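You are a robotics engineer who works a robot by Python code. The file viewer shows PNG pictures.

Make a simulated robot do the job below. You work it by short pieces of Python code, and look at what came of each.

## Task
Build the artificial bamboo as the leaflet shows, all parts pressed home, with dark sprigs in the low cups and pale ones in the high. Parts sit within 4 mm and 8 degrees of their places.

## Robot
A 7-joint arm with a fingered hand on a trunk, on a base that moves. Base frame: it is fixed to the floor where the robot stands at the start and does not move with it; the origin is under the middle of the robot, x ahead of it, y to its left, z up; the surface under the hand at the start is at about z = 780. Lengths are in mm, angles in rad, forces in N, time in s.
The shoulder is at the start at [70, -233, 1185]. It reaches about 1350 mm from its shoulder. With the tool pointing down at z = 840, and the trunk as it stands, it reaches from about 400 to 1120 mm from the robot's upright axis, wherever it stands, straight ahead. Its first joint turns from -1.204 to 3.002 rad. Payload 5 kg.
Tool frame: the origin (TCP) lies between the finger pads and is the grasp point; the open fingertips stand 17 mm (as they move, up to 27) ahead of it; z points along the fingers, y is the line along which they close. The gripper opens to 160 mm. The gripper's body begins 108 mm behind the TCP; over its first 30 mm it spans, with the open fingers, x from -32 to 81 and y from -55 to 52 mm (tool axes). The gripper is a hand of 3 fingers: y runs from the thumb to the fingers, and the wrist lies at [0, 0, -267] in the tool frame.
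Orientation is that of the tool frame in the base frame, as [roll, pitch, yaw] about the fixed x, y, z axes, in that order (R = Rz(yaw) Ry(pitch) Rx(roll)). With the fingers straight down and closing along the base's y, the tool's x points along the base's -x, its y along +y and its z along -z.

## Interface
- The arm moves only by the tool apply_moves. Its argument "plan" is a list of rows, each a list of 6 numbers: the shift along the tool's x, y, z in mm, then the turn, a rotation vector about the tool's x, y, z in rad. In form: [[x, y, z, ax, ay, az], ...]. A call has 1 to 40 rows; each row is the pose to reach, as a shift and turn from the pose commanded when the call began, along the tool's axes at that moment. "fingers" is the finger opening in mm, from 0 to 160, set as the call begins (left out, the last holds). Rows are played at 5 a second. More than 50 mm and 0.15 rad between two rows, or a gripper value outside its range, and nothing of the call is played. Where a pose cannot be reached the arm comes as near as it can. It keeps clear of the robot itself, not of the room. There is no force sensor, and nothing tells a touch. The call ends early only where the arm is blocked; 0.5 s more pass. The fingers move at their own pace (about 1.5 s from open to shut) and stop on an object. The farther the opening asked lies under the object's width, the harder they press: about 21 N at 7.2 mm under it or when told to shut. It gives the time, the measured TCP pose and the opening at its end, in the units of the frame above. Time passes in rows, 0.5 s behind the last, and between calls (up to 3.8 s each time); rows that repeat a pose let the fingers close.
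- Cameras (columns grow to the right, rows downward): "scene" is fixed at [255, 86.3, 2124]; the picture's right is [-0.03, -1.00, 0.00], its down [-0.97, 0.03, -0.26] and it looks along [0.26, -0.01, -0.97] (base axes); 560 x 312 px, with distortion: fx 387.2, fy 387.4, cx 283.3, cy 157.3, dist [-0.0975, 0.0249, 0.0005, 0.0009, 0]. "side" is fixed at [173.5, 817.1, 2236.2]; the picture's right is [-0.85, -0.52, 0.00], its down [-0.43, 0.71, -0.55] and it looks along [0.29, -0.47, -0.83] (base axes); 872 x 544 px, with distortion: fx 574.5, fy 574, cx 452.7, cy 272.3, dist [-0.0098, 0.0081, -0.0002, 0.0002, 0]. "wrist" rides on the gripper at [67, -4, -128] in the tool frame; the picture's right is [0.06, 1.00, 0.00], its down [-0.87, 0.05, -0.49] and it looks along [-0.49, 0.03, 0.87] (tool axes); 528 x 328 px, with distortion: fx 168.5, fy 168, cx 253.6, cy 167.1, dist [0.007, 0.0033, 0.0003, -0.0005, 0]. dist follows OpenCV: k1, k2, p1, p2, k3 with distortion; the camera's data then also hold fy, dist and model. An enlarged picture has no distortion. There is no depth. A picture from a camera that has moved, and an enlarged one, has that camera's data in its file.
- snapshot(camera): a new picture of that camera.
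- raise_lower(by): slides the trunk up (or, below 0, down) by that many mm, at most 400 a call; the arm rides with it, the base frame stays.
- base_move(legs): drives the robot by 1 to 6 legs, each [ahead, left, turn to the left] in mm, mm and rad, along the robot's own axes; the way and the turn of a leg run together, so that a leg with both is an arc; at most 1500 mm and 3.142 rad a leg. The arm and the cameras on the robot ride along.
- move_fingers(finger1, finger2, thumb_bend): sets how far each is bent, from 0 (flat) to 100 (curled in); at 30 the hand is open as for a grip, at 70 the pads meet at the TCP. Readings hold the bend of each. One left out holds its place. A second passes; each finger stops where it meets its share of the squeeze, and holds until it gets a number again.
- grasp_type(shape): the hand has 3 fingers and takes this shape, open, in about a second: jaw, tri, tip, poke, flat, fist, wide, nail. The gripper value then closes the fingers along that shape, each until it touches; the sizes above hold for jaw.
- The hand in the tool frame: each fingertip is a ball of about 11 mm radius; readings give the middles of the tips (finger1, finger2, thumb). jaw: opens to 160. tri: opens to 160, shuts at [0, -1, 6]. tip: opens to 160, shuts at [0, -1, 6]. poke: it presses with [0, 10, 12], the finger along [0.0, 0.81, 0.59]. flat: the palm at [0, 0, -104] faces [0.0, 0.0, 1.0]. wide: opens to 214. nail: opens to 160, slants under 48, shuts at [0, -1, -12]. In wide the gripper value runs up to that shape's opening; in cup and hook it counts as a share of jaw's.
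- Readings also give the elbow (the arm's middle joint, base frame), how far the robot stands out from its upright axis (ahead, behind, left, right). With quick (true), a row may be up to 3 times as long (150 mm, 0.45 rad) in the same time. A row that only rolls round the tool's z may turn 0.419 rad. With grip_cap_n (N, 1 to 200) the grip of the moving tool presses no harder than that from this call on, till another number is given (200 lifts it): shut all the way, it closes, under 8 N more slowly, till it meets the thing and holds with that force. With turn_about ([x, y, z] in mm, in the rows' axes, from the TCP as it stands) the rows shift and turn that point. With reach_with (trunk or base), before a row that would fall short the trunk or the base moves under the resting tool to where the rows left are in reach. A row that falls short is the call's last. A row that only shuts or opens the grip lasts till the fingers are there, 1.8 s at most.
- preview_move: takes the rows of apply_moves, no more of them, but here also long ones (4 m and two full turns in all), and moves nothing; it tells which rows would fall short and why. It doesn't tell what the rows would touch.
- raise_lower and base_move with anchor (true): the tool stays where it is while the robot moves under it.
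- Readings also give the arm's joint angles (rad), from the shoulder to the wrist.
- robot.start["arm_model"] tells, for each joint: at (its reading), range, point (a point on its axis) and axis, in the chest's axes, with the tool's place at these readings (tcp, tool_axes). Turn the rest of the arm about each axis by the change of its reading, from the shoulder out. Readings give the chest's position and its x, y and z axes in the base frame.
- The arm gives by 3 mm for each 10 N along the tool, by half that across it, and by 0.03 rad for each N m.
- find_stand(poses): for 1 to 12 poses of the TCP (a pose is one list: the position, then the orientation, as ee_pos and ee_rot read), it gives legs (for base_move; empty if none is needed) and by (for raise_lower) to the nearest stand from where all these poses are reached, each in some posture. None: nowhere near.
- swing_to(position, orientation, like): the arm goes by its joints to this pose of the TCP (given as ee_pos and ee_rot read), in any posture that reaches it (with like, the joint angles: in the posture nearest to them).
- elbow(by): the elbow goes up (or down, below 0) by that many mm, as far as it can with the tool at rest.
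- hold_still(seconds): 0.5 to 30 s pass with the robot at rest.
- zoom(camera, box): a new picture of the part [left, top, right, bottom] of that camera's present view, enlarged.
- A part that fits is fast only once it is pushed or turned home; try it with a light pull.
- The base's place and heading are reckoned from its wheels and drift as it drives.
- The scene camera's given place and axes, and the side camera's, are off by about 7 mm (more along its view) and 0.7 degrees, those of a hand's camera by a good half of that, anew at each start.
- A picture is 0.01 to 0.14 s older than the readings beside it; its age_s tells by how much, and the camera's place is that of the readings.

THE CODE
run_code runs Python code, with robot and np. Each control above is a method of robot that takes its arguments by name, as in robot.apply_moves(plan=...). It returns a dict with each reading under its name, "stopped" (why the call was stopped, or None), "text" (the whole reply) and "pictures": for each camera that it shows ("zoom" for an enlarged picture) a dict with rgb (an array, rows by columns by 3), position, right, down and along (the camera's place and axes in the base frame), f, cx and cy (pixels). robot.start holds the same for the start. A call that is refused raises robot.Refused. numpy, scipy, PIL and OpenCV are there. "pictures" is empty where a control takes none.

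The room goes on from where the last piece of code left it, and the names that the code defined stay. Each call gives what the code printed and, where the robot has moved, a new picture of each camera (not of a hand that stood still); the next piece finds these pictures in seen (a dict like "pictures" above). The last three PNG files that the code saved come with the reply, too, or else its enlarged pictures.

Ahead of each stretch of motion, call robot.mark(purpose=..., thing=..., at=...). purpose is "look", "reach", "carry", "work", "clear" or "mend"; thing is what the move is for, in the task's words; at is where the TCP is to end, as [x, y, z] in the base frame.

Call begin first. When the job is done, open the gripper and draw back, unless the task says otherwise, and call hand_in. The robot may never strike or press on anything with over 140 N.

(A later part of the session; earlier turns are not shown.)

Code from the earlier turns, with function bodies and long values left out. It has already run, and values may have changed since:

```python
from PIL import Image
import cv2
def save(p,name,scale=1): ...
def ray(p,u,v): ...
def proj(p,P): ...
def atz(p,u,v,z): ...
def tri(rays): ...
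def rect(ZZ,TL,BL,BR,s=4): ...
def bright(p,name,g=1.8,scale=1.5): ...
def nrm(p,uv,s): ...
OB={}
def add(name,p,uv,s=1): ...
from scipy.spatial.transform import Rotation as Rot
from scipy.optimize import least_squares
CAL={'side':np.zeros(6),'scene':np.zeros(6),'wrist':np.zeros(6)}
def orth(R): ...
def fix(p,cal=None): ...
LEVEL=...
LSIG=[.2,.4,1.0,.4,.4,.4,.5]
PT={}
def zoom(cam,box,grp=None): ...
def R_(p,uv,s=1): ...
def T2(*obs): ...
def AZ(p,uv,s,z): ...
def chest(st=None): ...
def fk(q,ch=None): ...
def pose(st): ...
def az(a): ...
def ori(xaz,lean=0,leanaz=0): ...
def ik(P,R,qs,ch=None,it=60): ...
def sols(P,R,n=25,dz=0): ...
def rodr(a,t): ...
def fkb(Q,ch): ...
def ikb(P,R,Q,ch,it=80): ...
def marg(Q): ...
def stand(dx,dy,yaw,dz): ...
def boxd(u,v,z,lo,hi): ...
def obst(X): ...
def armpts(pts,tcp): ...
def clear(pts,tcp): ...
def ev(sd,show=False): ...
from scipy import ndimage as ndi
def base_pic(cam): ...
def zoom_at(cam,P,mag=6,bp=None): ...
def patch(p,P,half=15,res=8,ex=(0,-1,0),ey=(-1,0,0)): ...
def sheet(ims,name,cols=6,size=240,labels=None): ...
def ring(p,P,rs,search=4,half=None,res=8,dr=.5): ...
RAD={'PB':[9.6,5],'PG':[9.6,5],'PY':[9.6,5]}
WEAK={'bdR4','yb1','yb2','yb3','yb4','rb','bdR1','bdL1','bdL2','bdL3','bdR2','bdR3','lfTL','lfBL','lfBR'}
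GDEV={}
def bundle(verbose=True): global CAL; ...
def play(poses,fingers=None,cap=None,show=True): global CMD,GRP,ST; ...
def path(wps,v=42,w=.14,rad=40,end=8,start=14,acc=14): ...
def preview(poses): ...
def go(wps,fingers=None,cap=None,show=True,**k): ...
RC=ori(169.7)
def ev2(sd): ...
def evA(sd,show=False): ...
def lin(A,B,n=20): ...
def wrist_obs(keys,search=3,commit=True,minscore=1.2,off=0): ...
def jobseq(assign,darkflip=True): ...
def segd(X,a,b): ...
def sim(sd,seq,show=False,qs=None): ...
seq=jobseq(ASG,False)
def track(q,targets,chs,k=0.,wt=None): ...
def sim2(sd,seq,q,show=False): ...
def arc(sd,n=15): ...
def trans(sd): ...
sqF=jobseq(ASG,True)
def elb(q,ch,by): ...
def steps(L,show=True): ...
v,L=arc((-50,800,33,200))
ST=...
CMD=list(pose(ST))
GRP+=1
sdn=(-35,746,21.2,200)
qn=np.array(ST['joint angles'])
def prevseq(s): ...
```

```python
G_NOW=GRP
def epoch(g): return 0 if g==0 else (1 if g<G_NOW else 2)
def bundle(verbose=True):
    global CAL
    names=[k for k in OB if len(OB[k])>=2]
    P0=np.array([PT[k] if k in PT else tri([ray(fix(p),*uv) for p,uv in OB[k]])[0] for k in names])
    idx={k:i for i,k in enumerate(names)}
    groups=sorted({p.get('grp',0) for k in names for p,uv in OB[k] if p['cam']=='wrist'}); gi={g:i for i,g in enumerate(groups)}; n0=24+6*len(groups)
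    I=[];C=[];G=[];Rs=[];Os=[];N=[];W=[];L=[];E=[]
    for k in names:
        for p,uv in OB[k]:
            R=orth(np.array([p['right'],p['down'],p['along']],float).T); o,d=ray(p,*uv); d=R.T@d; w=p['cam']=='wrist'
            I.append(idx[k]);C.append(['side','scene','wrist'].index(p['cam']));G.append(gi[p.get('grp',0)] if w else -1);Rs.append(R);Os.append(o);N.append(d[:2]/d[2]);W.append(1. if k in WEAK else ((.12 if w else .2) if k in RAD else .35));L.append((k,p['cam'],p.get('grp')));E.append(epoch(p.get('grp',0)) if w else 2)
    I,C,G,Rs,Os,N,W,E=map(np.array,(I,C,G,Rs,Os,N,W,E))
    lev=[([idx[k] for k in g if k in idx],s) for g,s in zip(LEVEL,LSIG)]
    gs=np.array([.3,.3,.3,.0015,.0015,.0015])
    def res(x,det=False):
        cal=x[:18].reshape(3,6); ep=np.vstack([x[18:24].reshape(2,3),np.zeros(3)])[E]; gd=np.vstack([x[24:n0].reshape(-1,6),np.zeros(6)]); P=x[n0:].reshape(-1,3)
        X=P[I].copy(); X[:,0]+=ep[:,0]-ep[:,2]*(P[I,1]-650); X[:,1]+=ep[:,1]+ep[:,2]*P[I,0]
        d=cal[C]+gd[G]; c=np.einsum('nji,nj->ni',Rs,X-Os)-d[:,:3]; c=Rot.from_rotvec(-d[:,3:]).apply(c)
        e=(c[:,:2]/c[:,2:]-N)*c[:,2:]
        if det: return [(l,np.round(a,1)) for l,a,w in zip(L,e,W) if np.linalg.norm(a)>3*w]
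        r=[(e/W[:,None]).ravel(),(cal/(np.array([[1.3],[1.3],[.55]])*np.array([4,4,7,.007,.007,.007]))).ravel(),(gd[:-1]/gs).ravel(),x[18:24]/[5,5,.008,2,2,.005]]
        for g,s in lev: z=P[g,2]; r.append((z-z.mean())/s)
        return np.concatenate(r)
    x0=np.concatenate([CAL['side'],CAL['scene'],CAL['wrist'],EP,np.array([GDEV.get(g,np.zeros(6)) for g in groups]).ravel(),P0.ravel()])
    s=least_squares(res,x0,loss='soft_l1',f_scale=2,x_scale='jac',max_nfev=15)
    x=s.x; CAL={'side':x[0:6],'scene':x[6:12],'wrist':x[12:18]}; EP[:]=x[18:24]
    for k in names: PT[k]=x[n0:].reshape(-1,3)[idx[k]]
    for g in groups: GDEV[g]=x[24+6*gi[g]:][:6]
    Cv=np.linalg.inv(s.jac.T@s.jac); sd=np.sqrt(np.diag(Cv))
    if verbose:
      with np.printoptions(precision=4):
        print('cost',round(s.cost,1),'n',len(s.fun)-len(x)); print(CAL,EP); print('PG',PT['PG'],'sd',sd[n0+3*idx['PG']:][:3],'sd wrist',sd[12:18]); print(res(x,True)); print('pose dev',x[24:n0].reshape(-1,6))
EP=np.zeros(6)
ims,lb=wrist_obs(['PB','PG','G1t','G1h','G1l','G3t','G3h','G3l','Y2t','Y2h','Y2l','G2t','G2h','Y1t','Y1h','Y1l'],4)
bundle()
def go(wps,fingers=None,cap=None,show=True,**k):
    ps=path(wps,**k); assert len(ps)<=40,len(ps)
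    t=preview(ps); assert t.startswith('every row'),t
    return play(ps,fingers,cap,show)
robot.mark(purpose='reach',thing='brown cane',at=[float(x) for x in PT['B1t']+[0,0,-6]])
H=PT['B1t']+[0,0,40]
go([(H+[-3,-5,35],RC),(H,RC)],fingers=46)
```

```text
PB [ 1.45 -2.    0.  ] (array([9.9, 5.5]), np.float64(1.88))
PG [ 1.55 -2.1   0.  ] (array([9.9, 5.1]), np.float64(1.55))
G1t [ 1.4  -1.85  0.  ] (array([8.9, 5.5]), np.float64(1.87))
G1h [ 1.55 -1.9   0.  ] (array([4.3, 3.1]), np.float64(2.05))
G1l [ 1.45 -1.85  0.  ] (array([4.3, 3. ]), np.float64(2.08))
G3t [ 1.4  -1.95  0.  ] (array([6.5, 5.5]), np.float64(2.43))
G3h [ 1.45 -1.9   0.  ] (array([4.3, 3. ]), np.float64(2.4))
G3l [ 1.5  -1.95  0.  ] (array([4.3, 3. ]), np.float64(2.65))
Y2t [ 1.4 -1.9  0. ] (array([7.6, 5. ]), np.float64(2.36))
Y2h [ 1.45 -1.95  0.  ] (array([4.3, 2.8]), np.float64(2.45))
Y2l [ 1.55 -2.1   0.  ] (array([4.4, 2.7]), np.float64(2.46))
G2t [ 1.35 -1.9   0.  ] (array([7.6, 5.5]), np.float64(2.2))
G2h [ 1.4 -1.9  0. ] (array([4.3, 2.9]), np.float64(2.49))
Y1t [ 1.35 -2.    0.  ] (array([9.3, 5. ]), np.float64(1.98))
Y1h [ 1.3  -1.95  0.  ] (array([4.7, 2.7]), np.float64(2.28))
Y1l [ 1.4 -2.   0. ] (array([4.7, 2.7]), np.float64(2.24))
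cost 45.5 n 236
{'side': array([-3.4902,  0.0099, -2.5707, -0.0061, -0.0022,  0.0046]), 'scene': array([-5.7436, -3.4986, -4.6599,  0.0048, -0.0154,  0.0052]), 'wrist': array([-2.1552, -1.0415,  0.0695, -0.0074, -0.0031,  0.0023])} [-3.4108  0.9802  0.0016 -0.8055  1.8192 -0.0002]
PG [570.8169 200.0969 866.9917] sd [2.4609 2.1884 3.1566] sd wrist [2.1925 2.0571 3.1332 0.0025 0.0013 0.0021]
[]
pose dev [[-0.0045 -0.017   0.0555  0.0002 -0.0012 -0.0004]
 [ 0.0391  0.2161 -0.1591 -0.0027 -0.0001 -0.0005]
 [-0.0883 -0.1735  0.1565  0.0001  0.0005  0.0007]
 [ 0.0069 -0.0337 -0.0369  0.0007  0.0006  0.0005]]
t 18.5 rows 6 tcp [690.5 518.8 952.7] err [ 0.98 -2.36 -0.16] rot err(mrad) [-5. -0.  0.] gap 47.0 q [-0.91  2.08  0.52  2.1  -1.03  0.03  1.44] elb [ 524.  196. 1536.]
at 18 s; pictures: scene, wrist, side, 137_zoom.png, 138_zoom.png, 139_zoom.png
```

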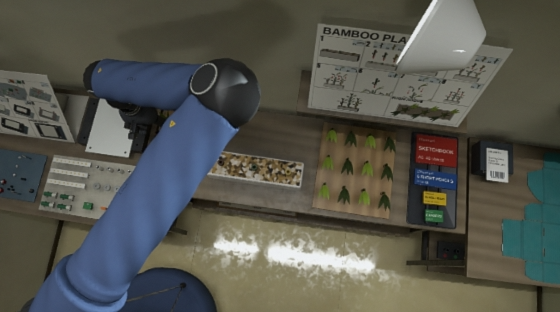

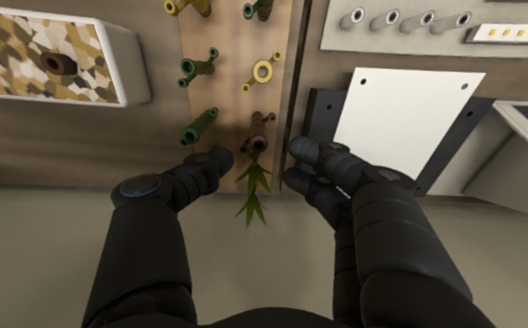

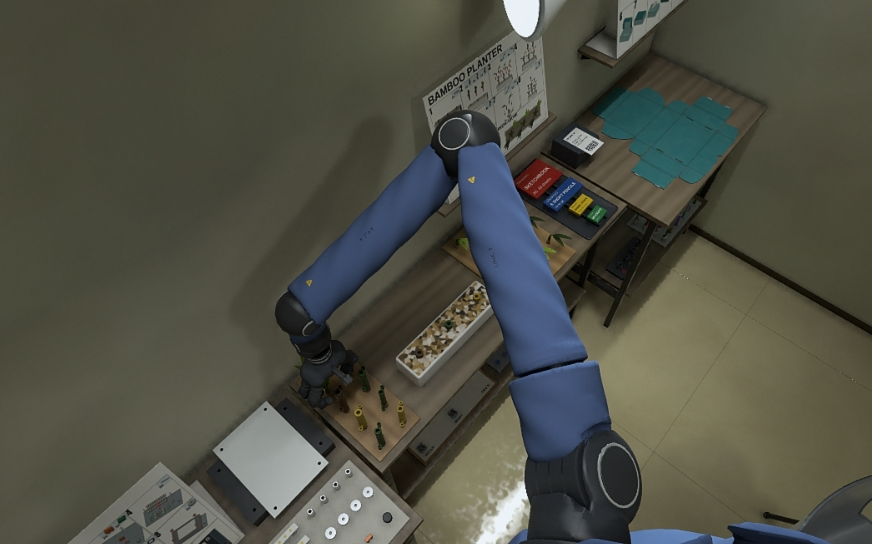

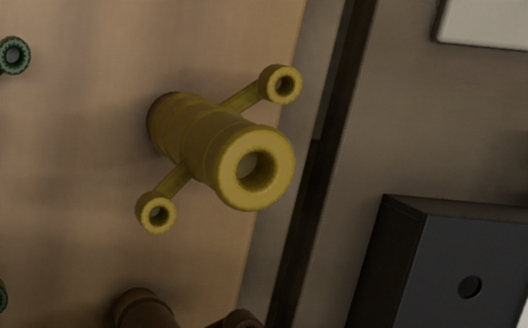

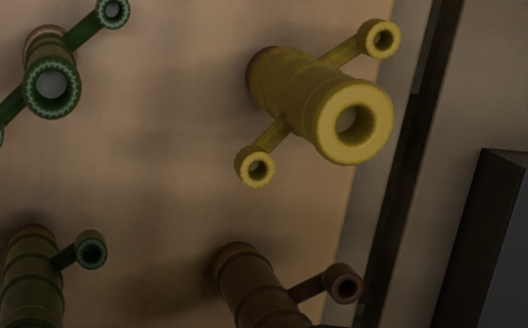

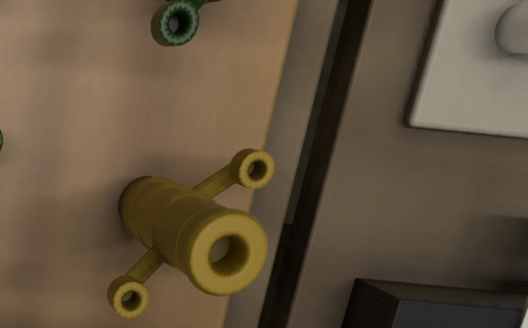

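```python
ims,lb=wrist_obs(['PB','B1t','B1h','B1l','G1t','G1h','G1l','G3t','G3h','G3l','Y1t','Y1h','Y1l'],2)
bundle()
sheet(ims,'a.png',7,200,lb)
def draw(p,items,name,g=2.0,s=2.5):
    a=(255*np.clip((p['rgb']/255.)*g,0,1)**0.8).astype(np.uint8); a=cv2.resize(a,None,fx=s,fy=s,interpolation=cv2.INTER_CUBIC); q=fix(p)
    for X,col in items:
        for u,v in proj(q,X):
            if abs(u)<5000 and abs(v)<5000: cv2.circle(a,(int(round((u+.5)*s-.5)),int(round((v+.5)*s-.5))),1,col,-1)
    if name: Image.fromarray(a).save(name)
    return a
def sphere(p,C,r,n=40):
    o=fix(p)['position']; d=C-o; D=np.linalg.norm(d); d/=D; a=np.cross(d,[.3,.5,.8]); a/=np.linalg.norm(a); b=np.cross(d,a); t=np.linspace(0,2*np.pi,n,endpoint=False)[:,None]
    return C-d*r*r/D+r*np.sqrt(1-r*r/D/D)*(a*np.cos(t)+b*np.sin(t))
def circ(C,r,n=32,R=np.eye(3)):
    t=np.linspace(0,2*np.pi,n,endpoint=False)[:,None]; return np.array(C)+r*(R[:,0]*np.cos(t)+R[:,1]*np.sin(t))
P,R=pose(ST); print(ST['fingertips'])
f1=zoom('wrist',[190,105,340,205])
draw(f1,[(sphere(f1,P+R@np.array(t),11),(255,0,0)) for t in ST['fingertips']],'b.png',3)
f2=zoom_at('side',P+[0,0,40],7)
draw(f2,[(sphere(f2,P+R@np.array(t),11),(255,0,0)) for t in ST['fingertips']],'c.png',3,1.5)
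```

```text
PB [ 1.25 -0.3   0.  ] (array([9.9, 5.1]), np.float64(1.74))
B1t [1.45 0.65 0.  ] (array([9. , 5.5]), np.float64(1.8))
B1h [1.6 0.5 0. ] (array([4.4, 3.1]), np.float64(1.76))
B1l [1.45 0.5  0.  ] (array([4.3, 3. ]), np.float64(2.31))
G1t [1.35 0.15 0.  ] (array([9. , 5.5]), np.float64(1.64))
G1h [1.5 0.  0. ] (array([4.3, 3. ]), np.float64(1.04))
G1l [1.45 0.45 0.  ] (array([4.4, 3. ]), np.float64(2.09))
G3t [1.05 0.25 0.  ] (array([6.4, 5.5]), np.float64(2.15))
G3h [1.2 0.2 0. ] (array([4.4, 2.9]), np.float64(2.13))
G3l [1.1 0.4 0. ] (array([4.3, 3.3]), np.float64(2.53))
Y1t [1.2  0.65 0.  ] (array([8.8, 5. ]), np.float64(2.28))
Y1h [1.35 0.55 0.  ] (array([4.3, 2.8]), np.float64(2.25))
Y1l [1.3  0.55 0.  ] (array([4.3, 2.8]), np.float64(2.39))
cost 51.3 n 260
{'side': array([-3.1902,  0.2051, -1.3321, -0.0054, -0.0034,  0.0055]), 'scene': array([-6.087 , -2.9461, -3.5691,  0.0067, -0.015 ,  0.0054]), 'wrist': array([-2.7606, -0.3616,  1.1853, -0.0091, -0.0031,  0.0027])} [-3.2508  0.7334  0.0013 -1.1744  1.5918 -0.0004]
PG [572.906  199.8553 866.6107] sd [2.3471 2.2814 3.086 ] sd wrist [2.321  1.9777 3.1321 0.0023 0.0012 0.002 ]
[]
pose dev [[-0.0033 -0.0153  0.0495  0.0004 -0.0016 -0.0004]
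 [ 0.0223  0.1912 -0.1461 -0.0022 -0.0004 -0.0006]
 [-0.0664 -0.0795  0.0243 -0.0003  0.0003  0.0007]
 [ 0.2742  0.2357 -0.0889 -0.0003  0.0009  0.0005]
 [-0.2694 -0.3687  0.1699  0.0012  0.0002  0.0003]]
[[15.3, 33.6, 6.0], [-15.3, 33.5, 5.6], [-0.4, -33.5, 4.7]]
at 18 s; pictures: a.png, b.png, c.png
```

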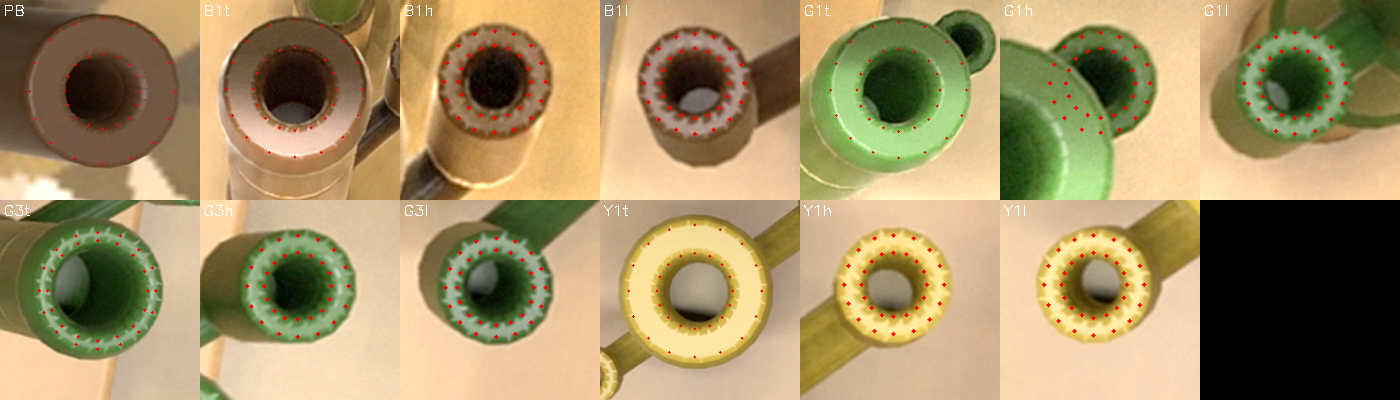

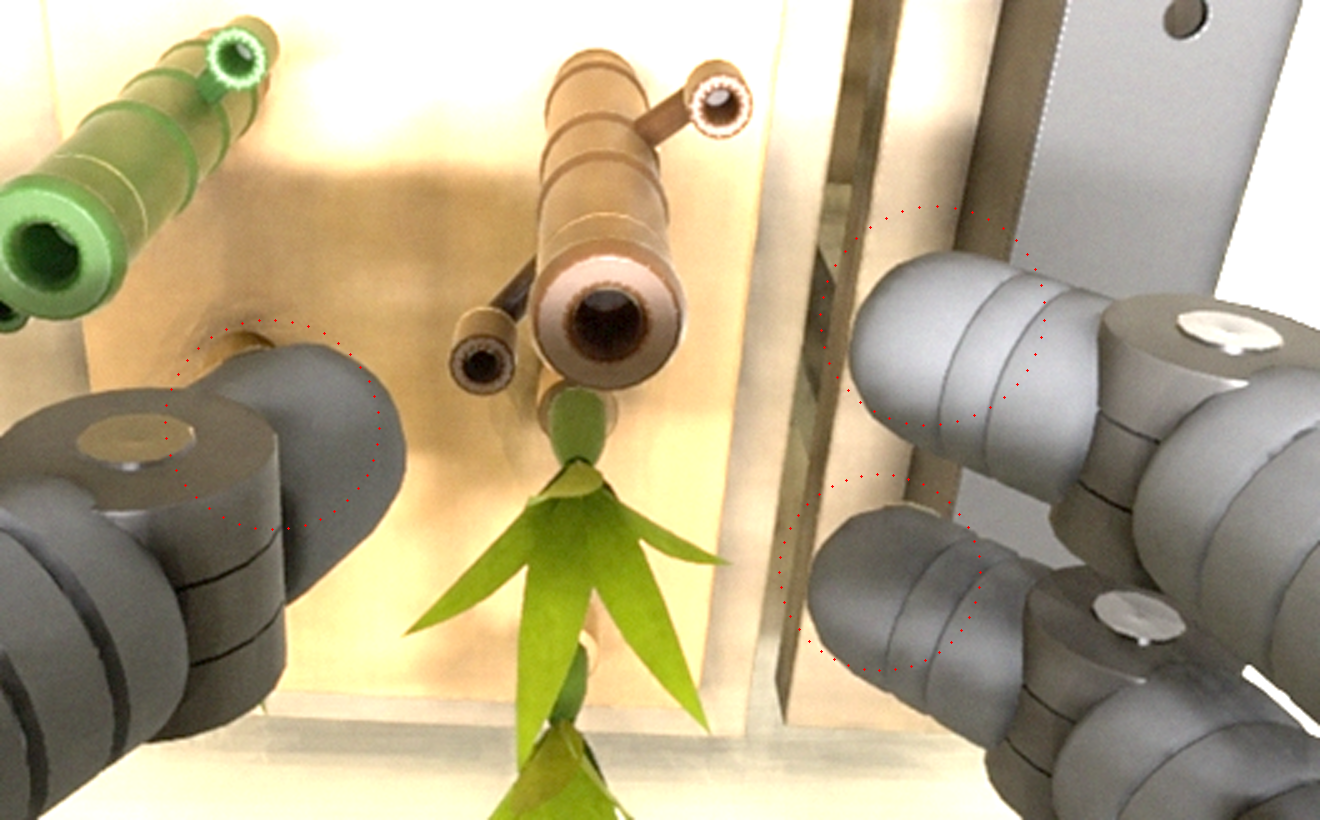

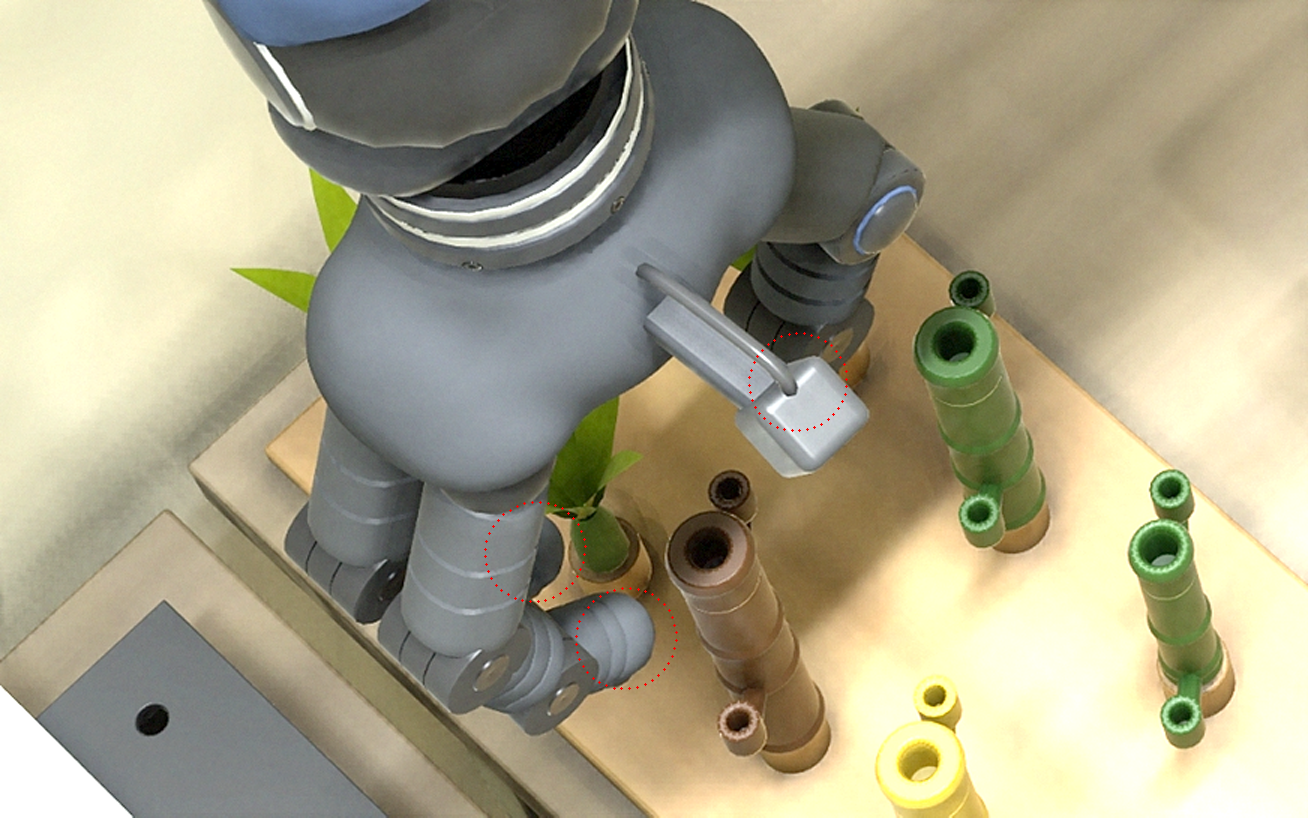

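```python
KN=[]
def addk(p,uv,s,X,sig): KN.append((p,((uv[0]+.5)/s-.5,(uv[1]+.5)/s-.5),np.array(X),sig))
addk(f1,(945,345),2.5,P+R@[15.2,33.6,5.8],.7); addk(f1,(893,590),2.5,P+R@[-15.2,33.6,5.8],.7); addk(f1,(300,447),2.5,P+R@[0,-34.2,4.7],.7); addk(f2,(615,633),1.5,P+R@[15.2,33.6,5.8],1.0)
import inspect
def bundle(verbose=True):
    global CAL
    names=[k for k in OB if len(OB[k])>=2]
    P0=np.array([PT[k] if k in PT else tri([ray(fix(p),*uv) for p,uv in OB[k]])[0] for k in names])
    idx={k:i for i,k in enumerate(names)}
    groups=sorted({p.get('grp',0) for k in names for p,uv in OB[k] if p['cam']=='wrist'}); gi={g:i for i,g in enumerate(groups)}; n0=24+6*len(groups)
    I=[];C=[];G=[];Rs=[];Os=[];N=[];W=[];L=[];E=[]
    def put(p,uv,i,g,w,e,l):
        R=orth(np.array([p['right'],p['down'],p['along']],float).T); o,d=ray(p,*uv); d=R.T@d
        I.append(i);C.append(['side','scene','wrist'].index(p['cam']));G.append(g);Rs.append(R);Os.append(o);N.append(d[:2]/d[2]);W.append(w);L.append(l);E.append(e)
    for k in names:
        for p,uv in OB[k]:
            w=p['cam']=='wrist'; g=p.get('grp',0)
            put(p,uv,idx[k],gi[g] if w else -1,1. if k in WEAK else ((.12 if w else .2) if k in RAD else .35),epoch(g) if w else 2,(k,p['cam'],g))
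    for j,(p,uv,X,s) in enumerate(KN): put(p,uv,len(names)+j,-1,s,2,('known',j))
    XK=np.array([k[2] for k in KN])
    I,C,G,Rs,Os,N,W,E=map(np.array,(I,C,G,Rs,Os,N,W,E))
    lev=[([idx[k] for k in g if k in idx],s) for g,s in zip(LEVEL,LSIG)]
    gs=np.array([.3,.3,.3,.0015,.0015,.0015])
    def res(x,det=False):
        cal=x[:18].reshape(3,6); ep=np.vstack([x[18:24].reshape(2,3),np.zeros(3)])[E]; gd=np.vstack([x[24:n0].reshape(-1,6),np.zeros(6)]); P=np.vstack([x[n0:].reshape(-1,3),XK])
        X=P[I].copy(); X[:,0]+=ep[:,0]-ep[:,2]*(P[I,1]-650); X[:,1]+=ep[:,1]+ep[:,2]*P[I,0]
        d=cal[C]+gd[G]; c=np.einsum('nji,nj->ni',Rs,X-Os)-d[:,:3]; c=Rot.from_rotvec(-d[:,3:]).apply(c)
        e=(c[:,:2]/c[:,2:]-N)*c[:,2:]
        if det: return [(l,np.round(a,1)) for l,a,w in zip(L,e,W) if np.linalg.norm(a)>3*w or l[0]=='known']
        r=[(e/W[:,None]).ravel(),(cal/(np.array([[1.3],[1.3],[.55]])*np.array([4,4,7,.007,.007,.007]))).ravel(),(gd[:-1]/gs).ravel(),x[18:24]/[5,5,.008,2,2,.005]]
        for g,s in lev: z=P[g,2]; r.append((z-z.mean())/s)
        return np.concatenate(r)
    x0=np.concatenate([CAL['side'],CAL['scene'],CAL['wrist'],EP,np.array([GDEV.get(g,np.zeros(6)) for g in groups]).ravel(),P0.ravel()])
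    s=least_squares(res,x0,loss='soft_l1',f_scale=2,x_scale='jac',max_nfev=15)
    x=s.x; CAL={'side':x[0:6],'scene':x[6:12],'wrist':x[12:18]}; EP[:]=x[18:24]
    for k in names: PT[k]=x[n0:].reshape(-1,3)[idx[k]]
    for g in groups: GDEV[g]=x[24+6*gi[g]:][:6]
    Cv=np.linalg.inv(s.jac.T@s.jac); sd=np.sqrt(np.diag(Cv))
    if verbose:
      with np.printoptions(precision=4):
        print('cost',round(s.cost,1),'n',len(s.fun)-len(x)); print('wrist',CAL['wrist'],'side',CAL['side']); print('PG',PT['PG'],'sd',sd[n0+3*idx['PG']:][:3],'sd wrist',sd[12:18]); print(res(x,True)); print('pose dev',x[24:n0].reshape(-1,6)[-4:])
bundle()
for k in ('B1t','B1h','B1l','PB','PY','bdL1','bdL2'): print(k,PT[k])
# cane foot geometry from the side view
q=zoom_at('side',PT['Y2t']-[0,0,60],10); T=PT['Y2t']
draw(q,[(circ([T[0],T[1],z],r),c) for z,r,c in((785,9,(255,0,0)),(799,9,(0,0,255)),(T[2],8,(255,0,255)))],'a.png',2,1.5)
```

```text
cost 54.7 n 268
wrist [-4.8544 -2.6345 -0.573  -0.0084 -0.0027  0.0025] side [-0.3169 -0.8011 -2.4023 -0.0059 -0.003   0.0048]
PG [569.8527 198.0244 866.7067] sd [1.1253 0.7162 1.558 ] sd wrist [0.4983 0.5008 1.6494 0.0022 0.0012 0.0019]
[(('known', 0), array([ 0.1, -0.1])), (('known', 1), array([0., 0.])), (('known', 2), array([-1.1, -0.3])), (('known', 3), array([-1. ,  0.8]))]
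pose dev [[ 0.0611  0.2005 -0.212  -0.002  -0.0002 -0.0006]
 [-0.0983 -0.0625  0.0502 -0.0004  0.0004  0.0006]
 [ 0.3676  0.2562 -0.0872 -0.0003  0.0011  0.0005]
 [-0.2004 -0.3884  0.2358  0.0011  0.0004  0.0003]]
B1t [688.5  519.29 912.76]
B1h [702.55 499.6  889.26]
B1l [674.33 539.11 866.73]
PB [591.12 311.37 866.71]
PY [548.57  84.71 866.52]
bdL1 [511.88 435.42 784.57]
bdL2 [537.75 581.95 785.01]
at 18 s; pictures: a.png
```

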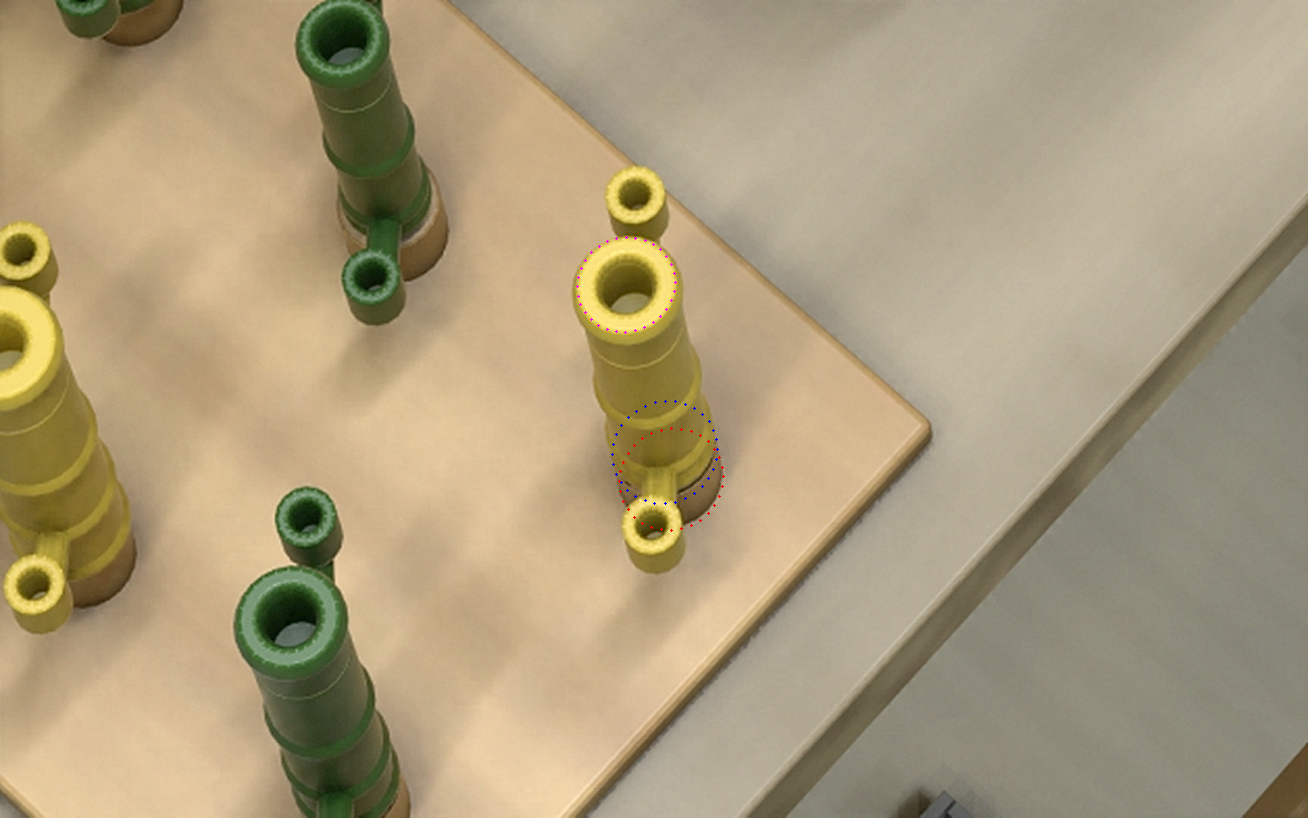

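```python
ERR=[np.zeros(3),np.eye(3)]
def sync():
    p,r=pose(ST); ERR[0]=p-CMD[0]; ERR[1]=r@CMD[1].T
def cmp_(P,R): return (np.array(P,float)-ERR[0],ERR[1].T@R)
def gom(wps,**k): return go([cmp_(P,R) for P,R in wps],**k)
def hold(n=1): return [(CMD[0].copy(),CMD[1].copy())]*n
def fl(P): return [round(float(x),1) for x in P]
sync()
G=PT['B1t']+[0,0,-7.5]-3.3*RC[:,1]
gom([(G+[0,0,25],RC),(G,RC)],rad=15); print('want',G)
play(hold(),fingers=0); print(ST['fingertips'],ST['bend'])
P,R=pose(ST)
q=zoom('wrist',[205,100,325,200]); draw(q,[(circ(PT['B1t'],9),(255,0,0)),(circ(PT['B1l'],4.4),(255,0,0))],'a.png',3)
```

```text
t 19.8 rows 4 tcp [685.9 516.2 904.2] err [-1.04 -2.21 -1.21] rot err(mrad) [0. 1. 0.] gap 47.0 q [-0.97  2.12  0.45  2.08 -0.92 -0.01  1.43] elb [ 538.  214. 1527.]
want [687.91 516.05 905.26]
t 22.8 rows 1 tcp [686.3 516.7 904.4] err [-0.64 -1.71 -1.01] rot err(mrad) [2. 1. 0.] gap 6.6 q [-0.97  2.12  0.45  2.08 -0.92 -0.01  1.43] elb [ 539.  214. 1526.]
[[15.2, 13.4, 6.2], [-14.8, 14.2, 5.6], [-0.2, -13.0, 2.9]] [69.0, 68.0, 69.0]
at 23 s; pictures: scene, wrist, side, a.png
```

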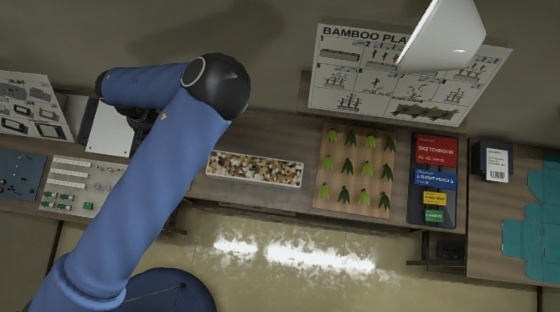

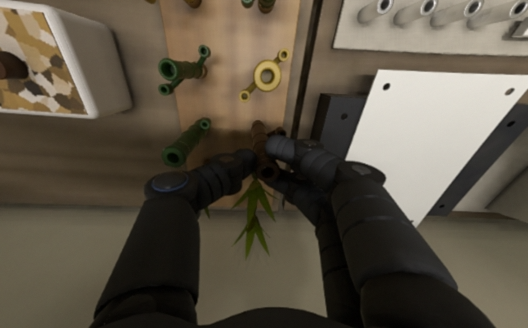

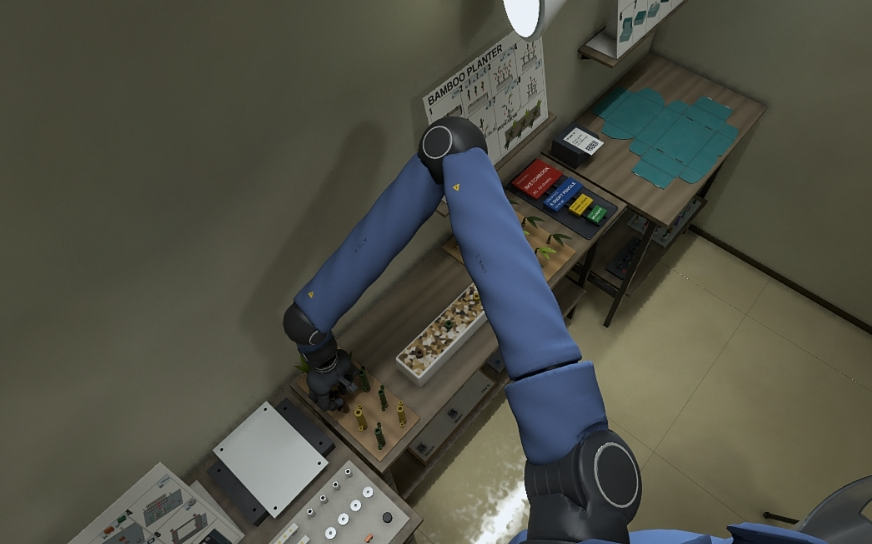

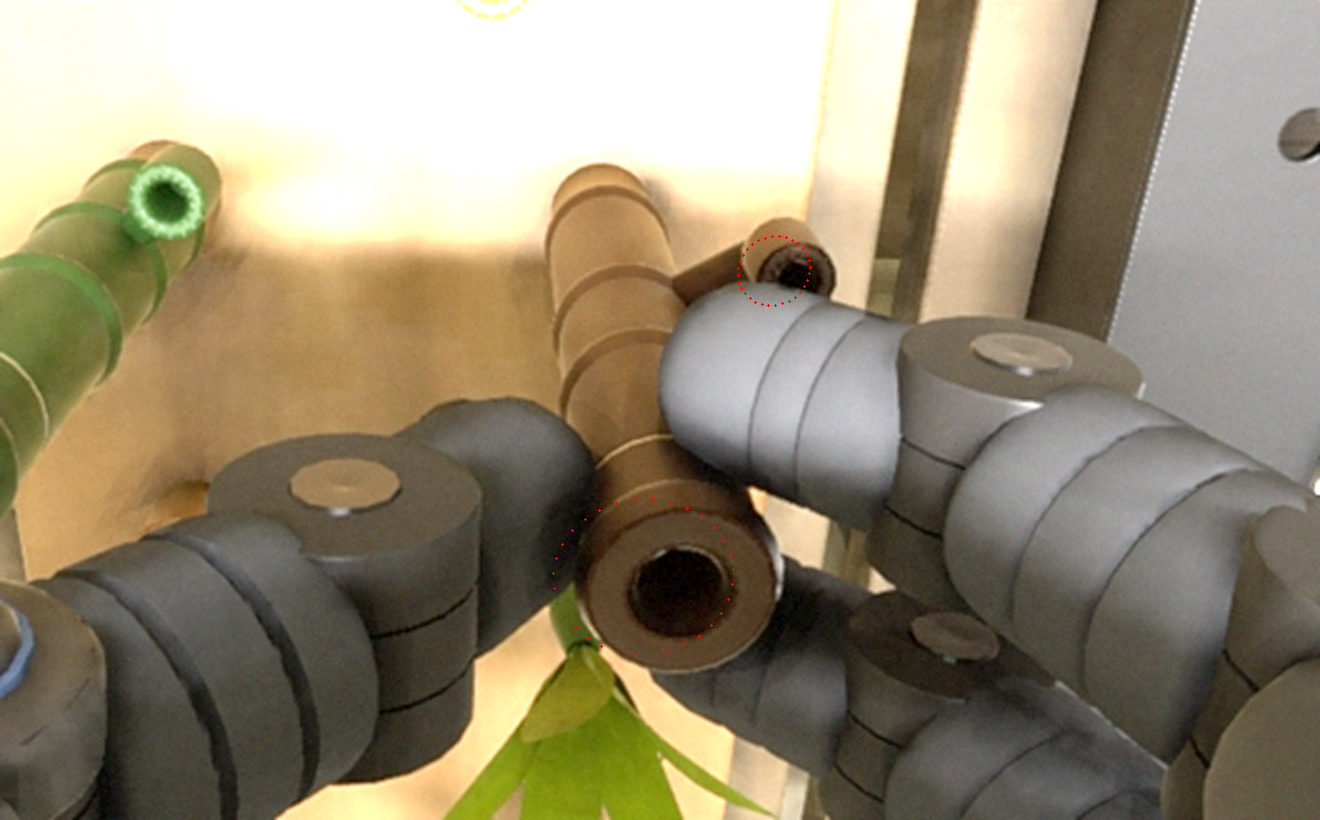

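```python
sync(); P,R=pose(ST)
Q,uv,v=ring(zoom_at('wrist',PT['B1t']),PT['B1t']+[0,2.5,0],RAD['B1t'],3); print(Q,R.T@(Q-P),ring.last); topT=R.T@(Q-P)
H=PT['PB']+[0,0,110.8+15+16]-RC@topT
robot.mark(purpose='carry',thing='brown cane',at=fl(H-[0,0,31]))
gom([([P[0],P[1],1045],RC),([H[0],H[1],1045],RC),(H,RC)],rad=[45,35],start=10)
P,R=pose(ST); tip=P+R@(topT+[0,0,125])
q1=zoom_at('wrist',tip,6); q2=zoom_at('side',tip+[0,0,20],10)
draw(q1,[(circ(PT['PB'],9.7),(255,0,0))],'a.png',2); draw(q2,[(circ(PT['PB'],9.7),(255,0,0))],'b.png',2,1.5)
```

```text
[690.5  522.94 912.76] [-3.01  6.95 -8.32] (array([9.1, 4.6]), np.float64(1.52))
t 27.3 rows 13 tcp [ 586.5  307.1 1001.7] err [-1.06  0.32  0.5 ] rot err(mrad) [-2. -1. -0.] gap 7.2 q [ 0.26  1.9  -0.6   2.23 -1.14  0.05  1.08] elb [ 300.   50. 1545.]
at 27 s; pictures: scene, wrist, side, a.png, b.png
```

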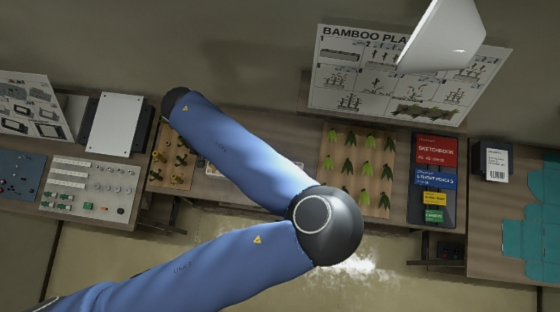

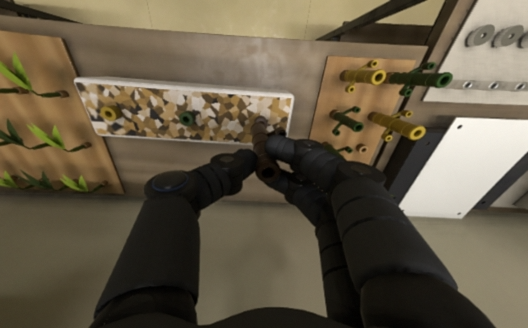

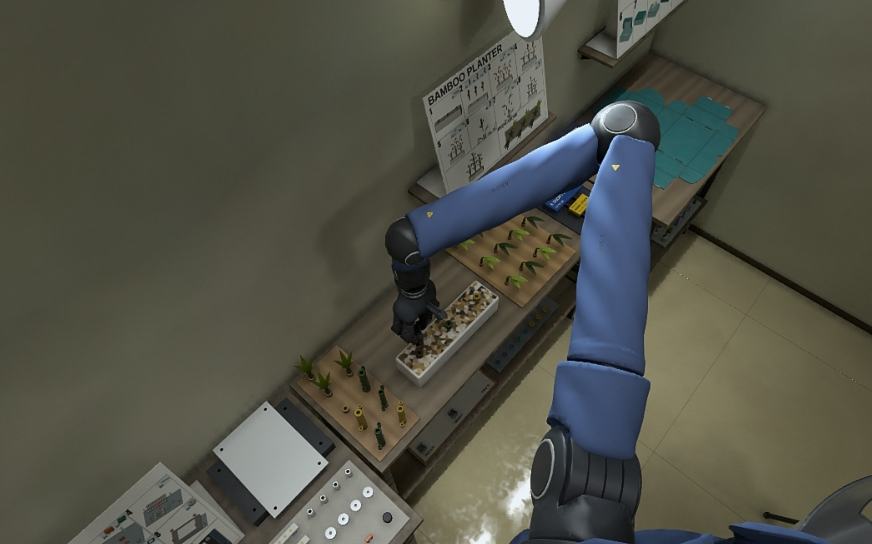

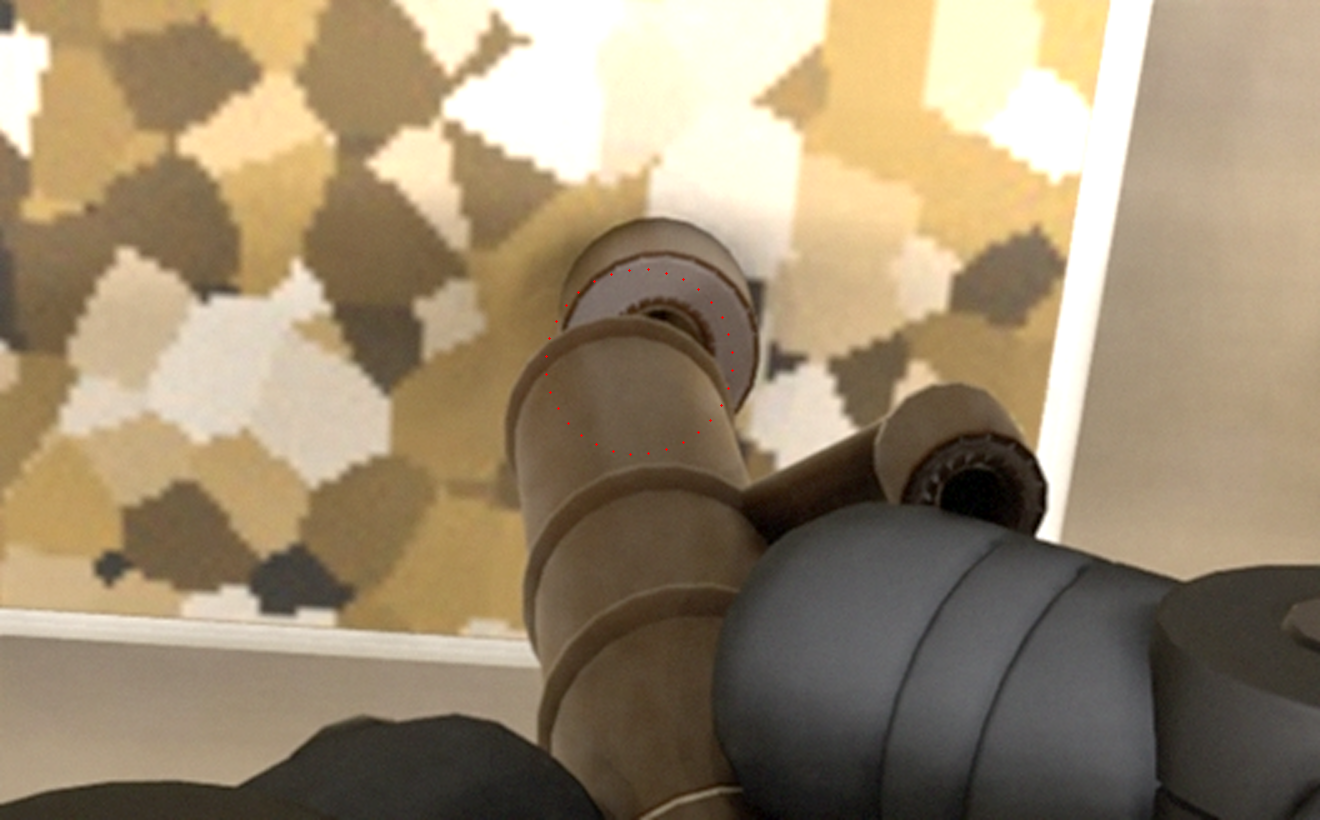

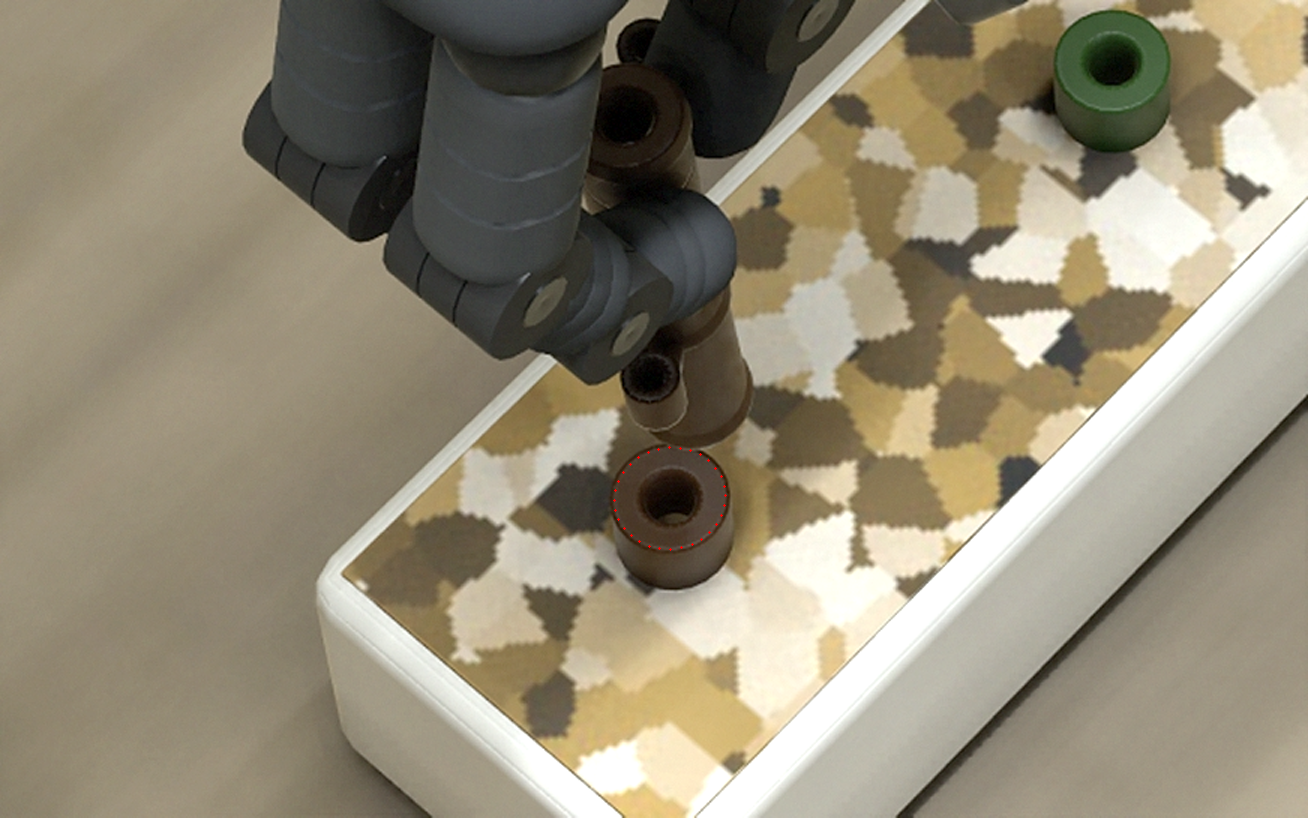

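```python
PT['B1hold']=np.array([*PT['B1t'][:2],802.])
def pnp(keys,search=4,show=None,minscore=1.3):
    bw=base_pic('wrist'); ob=[]; ims=[];lb=[]
    for k in keys:
        p=zoom_at('wrist',PT[k],6,bw)
        if p is None: continue
        Q,uv,v=ring(p,PT[k],RAD[k],search); ims.append(v); lb.append(k)
        print(k,Q-PT[k],ring.last)
        if ring.last[1]>minscore: ob.append((k,p,uv))
    if show: sheet(ims,show,7,200,lb)
    def res(d):
        r=[]
        for k,p,uv in ob:
            q=fix(p,{'wrist':CAL['wrist']+d}); r.append((proj(q,PT[k])[0]-uv)/p['f']*np.linalg.norm(PT[k]-q['position'])/.15)
        return np.concatenate(r+[d/[1.5,1.5,1.5,.004,.004,.004]])
    s=least_squares(res,np.zeros(6),loss='soft_l1',f_scale=2,x_scale=[1,1,1,.003,.003,.003])
    with np.printoptions(precision=4): print('view dev',s.x,'cost',round(s.cost,1))
    return s.x,ob
dv,ob=pnp(['PG','PY','G1t','G1l','G3t','G3h','G3l','Y2t','Y2h','Y2l','Y1t','G2t'],show='c.png')
```

```text
PG [-0.85  2.5   0.  ] (array([9.8, 5.5]), np.float64(1.78))
PY [-1.05  2.85  0.  ] (array([10.1,  4.9]), np.float64(1.78))
G1t [-1.95  3.    0.  ] (array([9.6, 5. ]), np.float64(0.28))
G1l [-0.65  2.1   0.  ] (array([4.3, 2.5]), np.float64(1.72))
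G3t [-0.7  1.9  0. ] (array([6.5, 4.5]), np.float64(1.7))
G3h [-0.7  2.   0. ] (array([4.4, 2.5]), np.float64(1.78))
G3l [-0.6   2.05  0.  ] (array([4.4, 2.5]), np.float64(1.87))
Y2t [-0.6  2.1  0. ] (array([8.2, 5. ]), np.float64(2.56))
Y2h [-0.75  1.95  0.  ] (array([4.7, 2.5]), np.float64(2.25))
Y2l [-0.6   1.95  0.  ] (array([4.7, 2.5]), np.float64(2.31))
Y1t [-0.45  2.3   0.  ] (array([9.6, 5.1]), np.float64(2.6))
G2t [-0.55  1.95  0.  ] (array([7.7, 4.7]), np.float64(1.72))
view dev [-1.6634  1.4081  0.2041  0.0013 -0.001  -0.0015] cost 7.0
at 27 s; pictures: c.png
```

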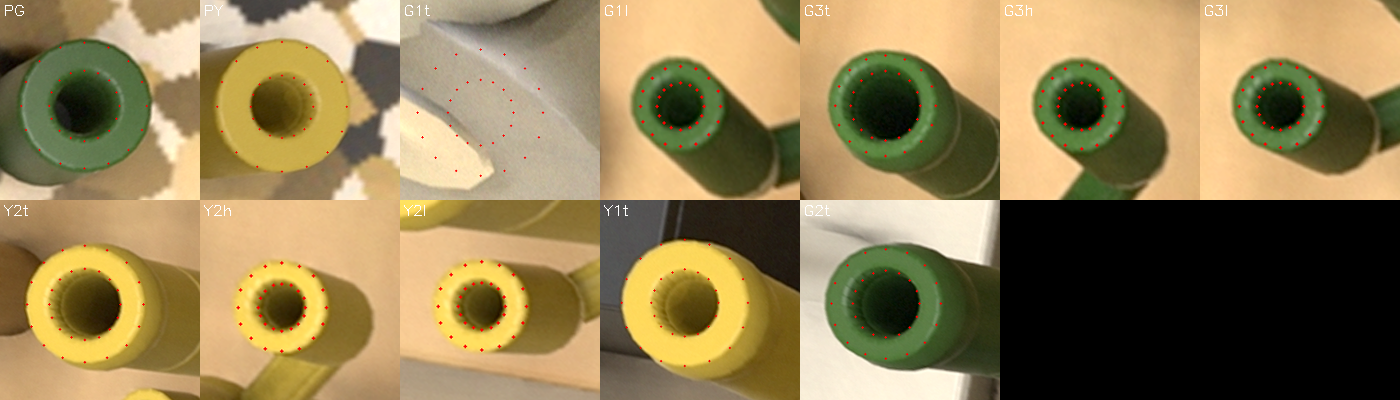

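```python
VDEV={}
def fix(p,cal=None):
    d=(cal or CAL)[p['cam']]
    if cal is None and p['cam']=='wrist': d=d+VDEV.get(p.get('grp'),0)
    R=orth(np.array([p['right'],p['down'],p['along']],float).T)
    q=dict(p); q['position']=np.array(p['position'])+R@d[:3]
    R2=R@Rot.from_rotvec(d[3:]).as_matrix()
    q['right'],q['down'],q['along']=R2.T
    return q
def camT(q): return np.array(q['position']),np.array([q['right'],q['down'],q['along']]).T
def truepose():
    b=base_pic('wrist'); o1,R1=camT(fix(b,CAL)); o2,R2=camT(fix(b)); P,R=pose(ST); D=R2@R1.T
    return o2+D@(P-o1),D@R
def arcfit(p,C,r,span=75,search=3,dr=0,mid=None,res=8):
    """outer silhouette arc of a level circle, on the side that faces the camera"""
    half=r+search+3; im=patch(p,C,half,res); f=ndi.gaussian_filter(np.sqrt(im.astype(float)+4),(1.0,1.0,0)); gy,gx=np.gradient(f,axis=(0,1)); c0=half*res
    d=fix(p)['position']-C; a0=np.arctan2(-d[0],-d[1])
    sp=(-span,span) if np.isscalar(span) else span
    th=a0+np.radians(np.linspace(sp[0],sp[1],40)); cs,sn=np.cos(th),np.sin(th)
    def sc(c,r):
        x=c0+(c[:,0,None]+r*cs)*res; y=c0+(c[:,1,None]+r*sn)*res; e=0
        for k in range(3): e=e+(ndi.map_coordinates(gx[...,k],[y,x],order=1)*cs+ndi.map_coordinates(gy[...,k],[y,x],order=1)*sn)**2
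        return (e**.25).mean(1)
    g=np.arange(-search,search+.01,.1); Cc=np.array(np.meshgrid(g,g)).reshape(2,-1).T
    best=max(((sc(Cc,rr).max(),rr) for rr in (np.linspace(r-dr,r+dr,9) if dr else [r]))); r=best[1]; c=Cc[sc(Cc,r).argmax()]
    Q=np.array(C,float)+[-c[1],-c[0],0]
    v=np.clip((im/max(np.percentile(im,90),1))**.8*255,0,255).astype(np.uint8).copy()
    for a,b in zip(cs[::3],sn[::3]): cv2.circle(v,(int(round(c0+(c[0]+r*a)*res)),int(round(c0+(c[1]+r*b)*res))),1,(255,0,0),-1)
    arcfit.last=(round(r,2),round(best[0],2))
    return Q,proj(fix(p),Q)[0],v
VDEV[GRP]=dv
P,R=truepose(); print('true',P,'read',pose(ST)[0],1000*Rot.from_matrix(R@RC.T).as_rotvec())
top=P+R@topT; ims=[]
pw=zoom_at('wrist',top); Qa,uva,v=ring(pw,top,RAD['B1t'],2); ims.append(v); print('top wrist',Qa,ring.last)
Qb,uvb,v=ring(q2,top,RAD['B1t'],3); ims.append(v); print('top side',Qb,ring.last)
print('top',tri([ray(fix(pw),*uva),ray(fix(q2),*uvb)]))
foot=top+[-1.5,-4,-109.5]
Qa,uva,v=arcfit(q1,foot,10.2,(-70,75),3,.6); ims.append(v); print('foot wrist',Qa,arcfit.last)
Qb,uvb,v=arcfit(q2,foot,10.2,(-90,20),3); ims.append(v); print('foot side',Qb,arcfit.last)
print('foot',tri([ray(fix(q1),*uva),ray(fix(q2),*uvb)]))
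lo=top+PT['B1l']-PT['B1t']; Qb,uvb,v=ring(q2,lo,RAD['B1l'],3); ims.append(v); print('low side',Qb,Qb-lo,ring.last)
Qa,uva,v=ring(q1,lo,RAD['B1l'],3); ims.append(v); print('low wrist',Qa,Qa-lo,ring.last)
sheet(ims,'a.png',3,400)
draw(q1,[(circ(PT['PB'],9.7),(255,0,0))],'b.png',2); print(PT['PB'])
```

```text
true [ 587.43  305.17 1002.12] read [ 586.5  307.1 1001.7] [-5.35  0.2   0.  ]
top wrist [ 590.68  312.81 1010.4 ] (array([8.9, 4.5]), np.float64(1.36))
top side [ 590.33  311.96 1010.4 ] (array([9. , 4.5]), np.float64(0.98))
top (array([ 589.67,  312.74, 1012.16]), [0.07943486812151812, 0.07943486812168536])
foot wrist [589.43 307.11 900.9 ] (np.float64(9.9), np.float64(0.78))
foot side [588.13 305.61 900.9 ] (10.2, np.float64(0.83))
foot (array([587.42, 307.19, 905.24]), [0.6030555521155343, 0.6030555521155055])
low side [576.06 330.93 964.38] [-1.4 -0.4  0. ] (array([4.2, 3.4]), np.float64(1.43))
low wrist [576.11 332.53 964.38] [-1.35  1.2   0.  ] (array([5.1, 3.4]), np.float64(0.92))
[591.12 311.37 866.71]
at 27 s; pictures: a.png, b.png
```

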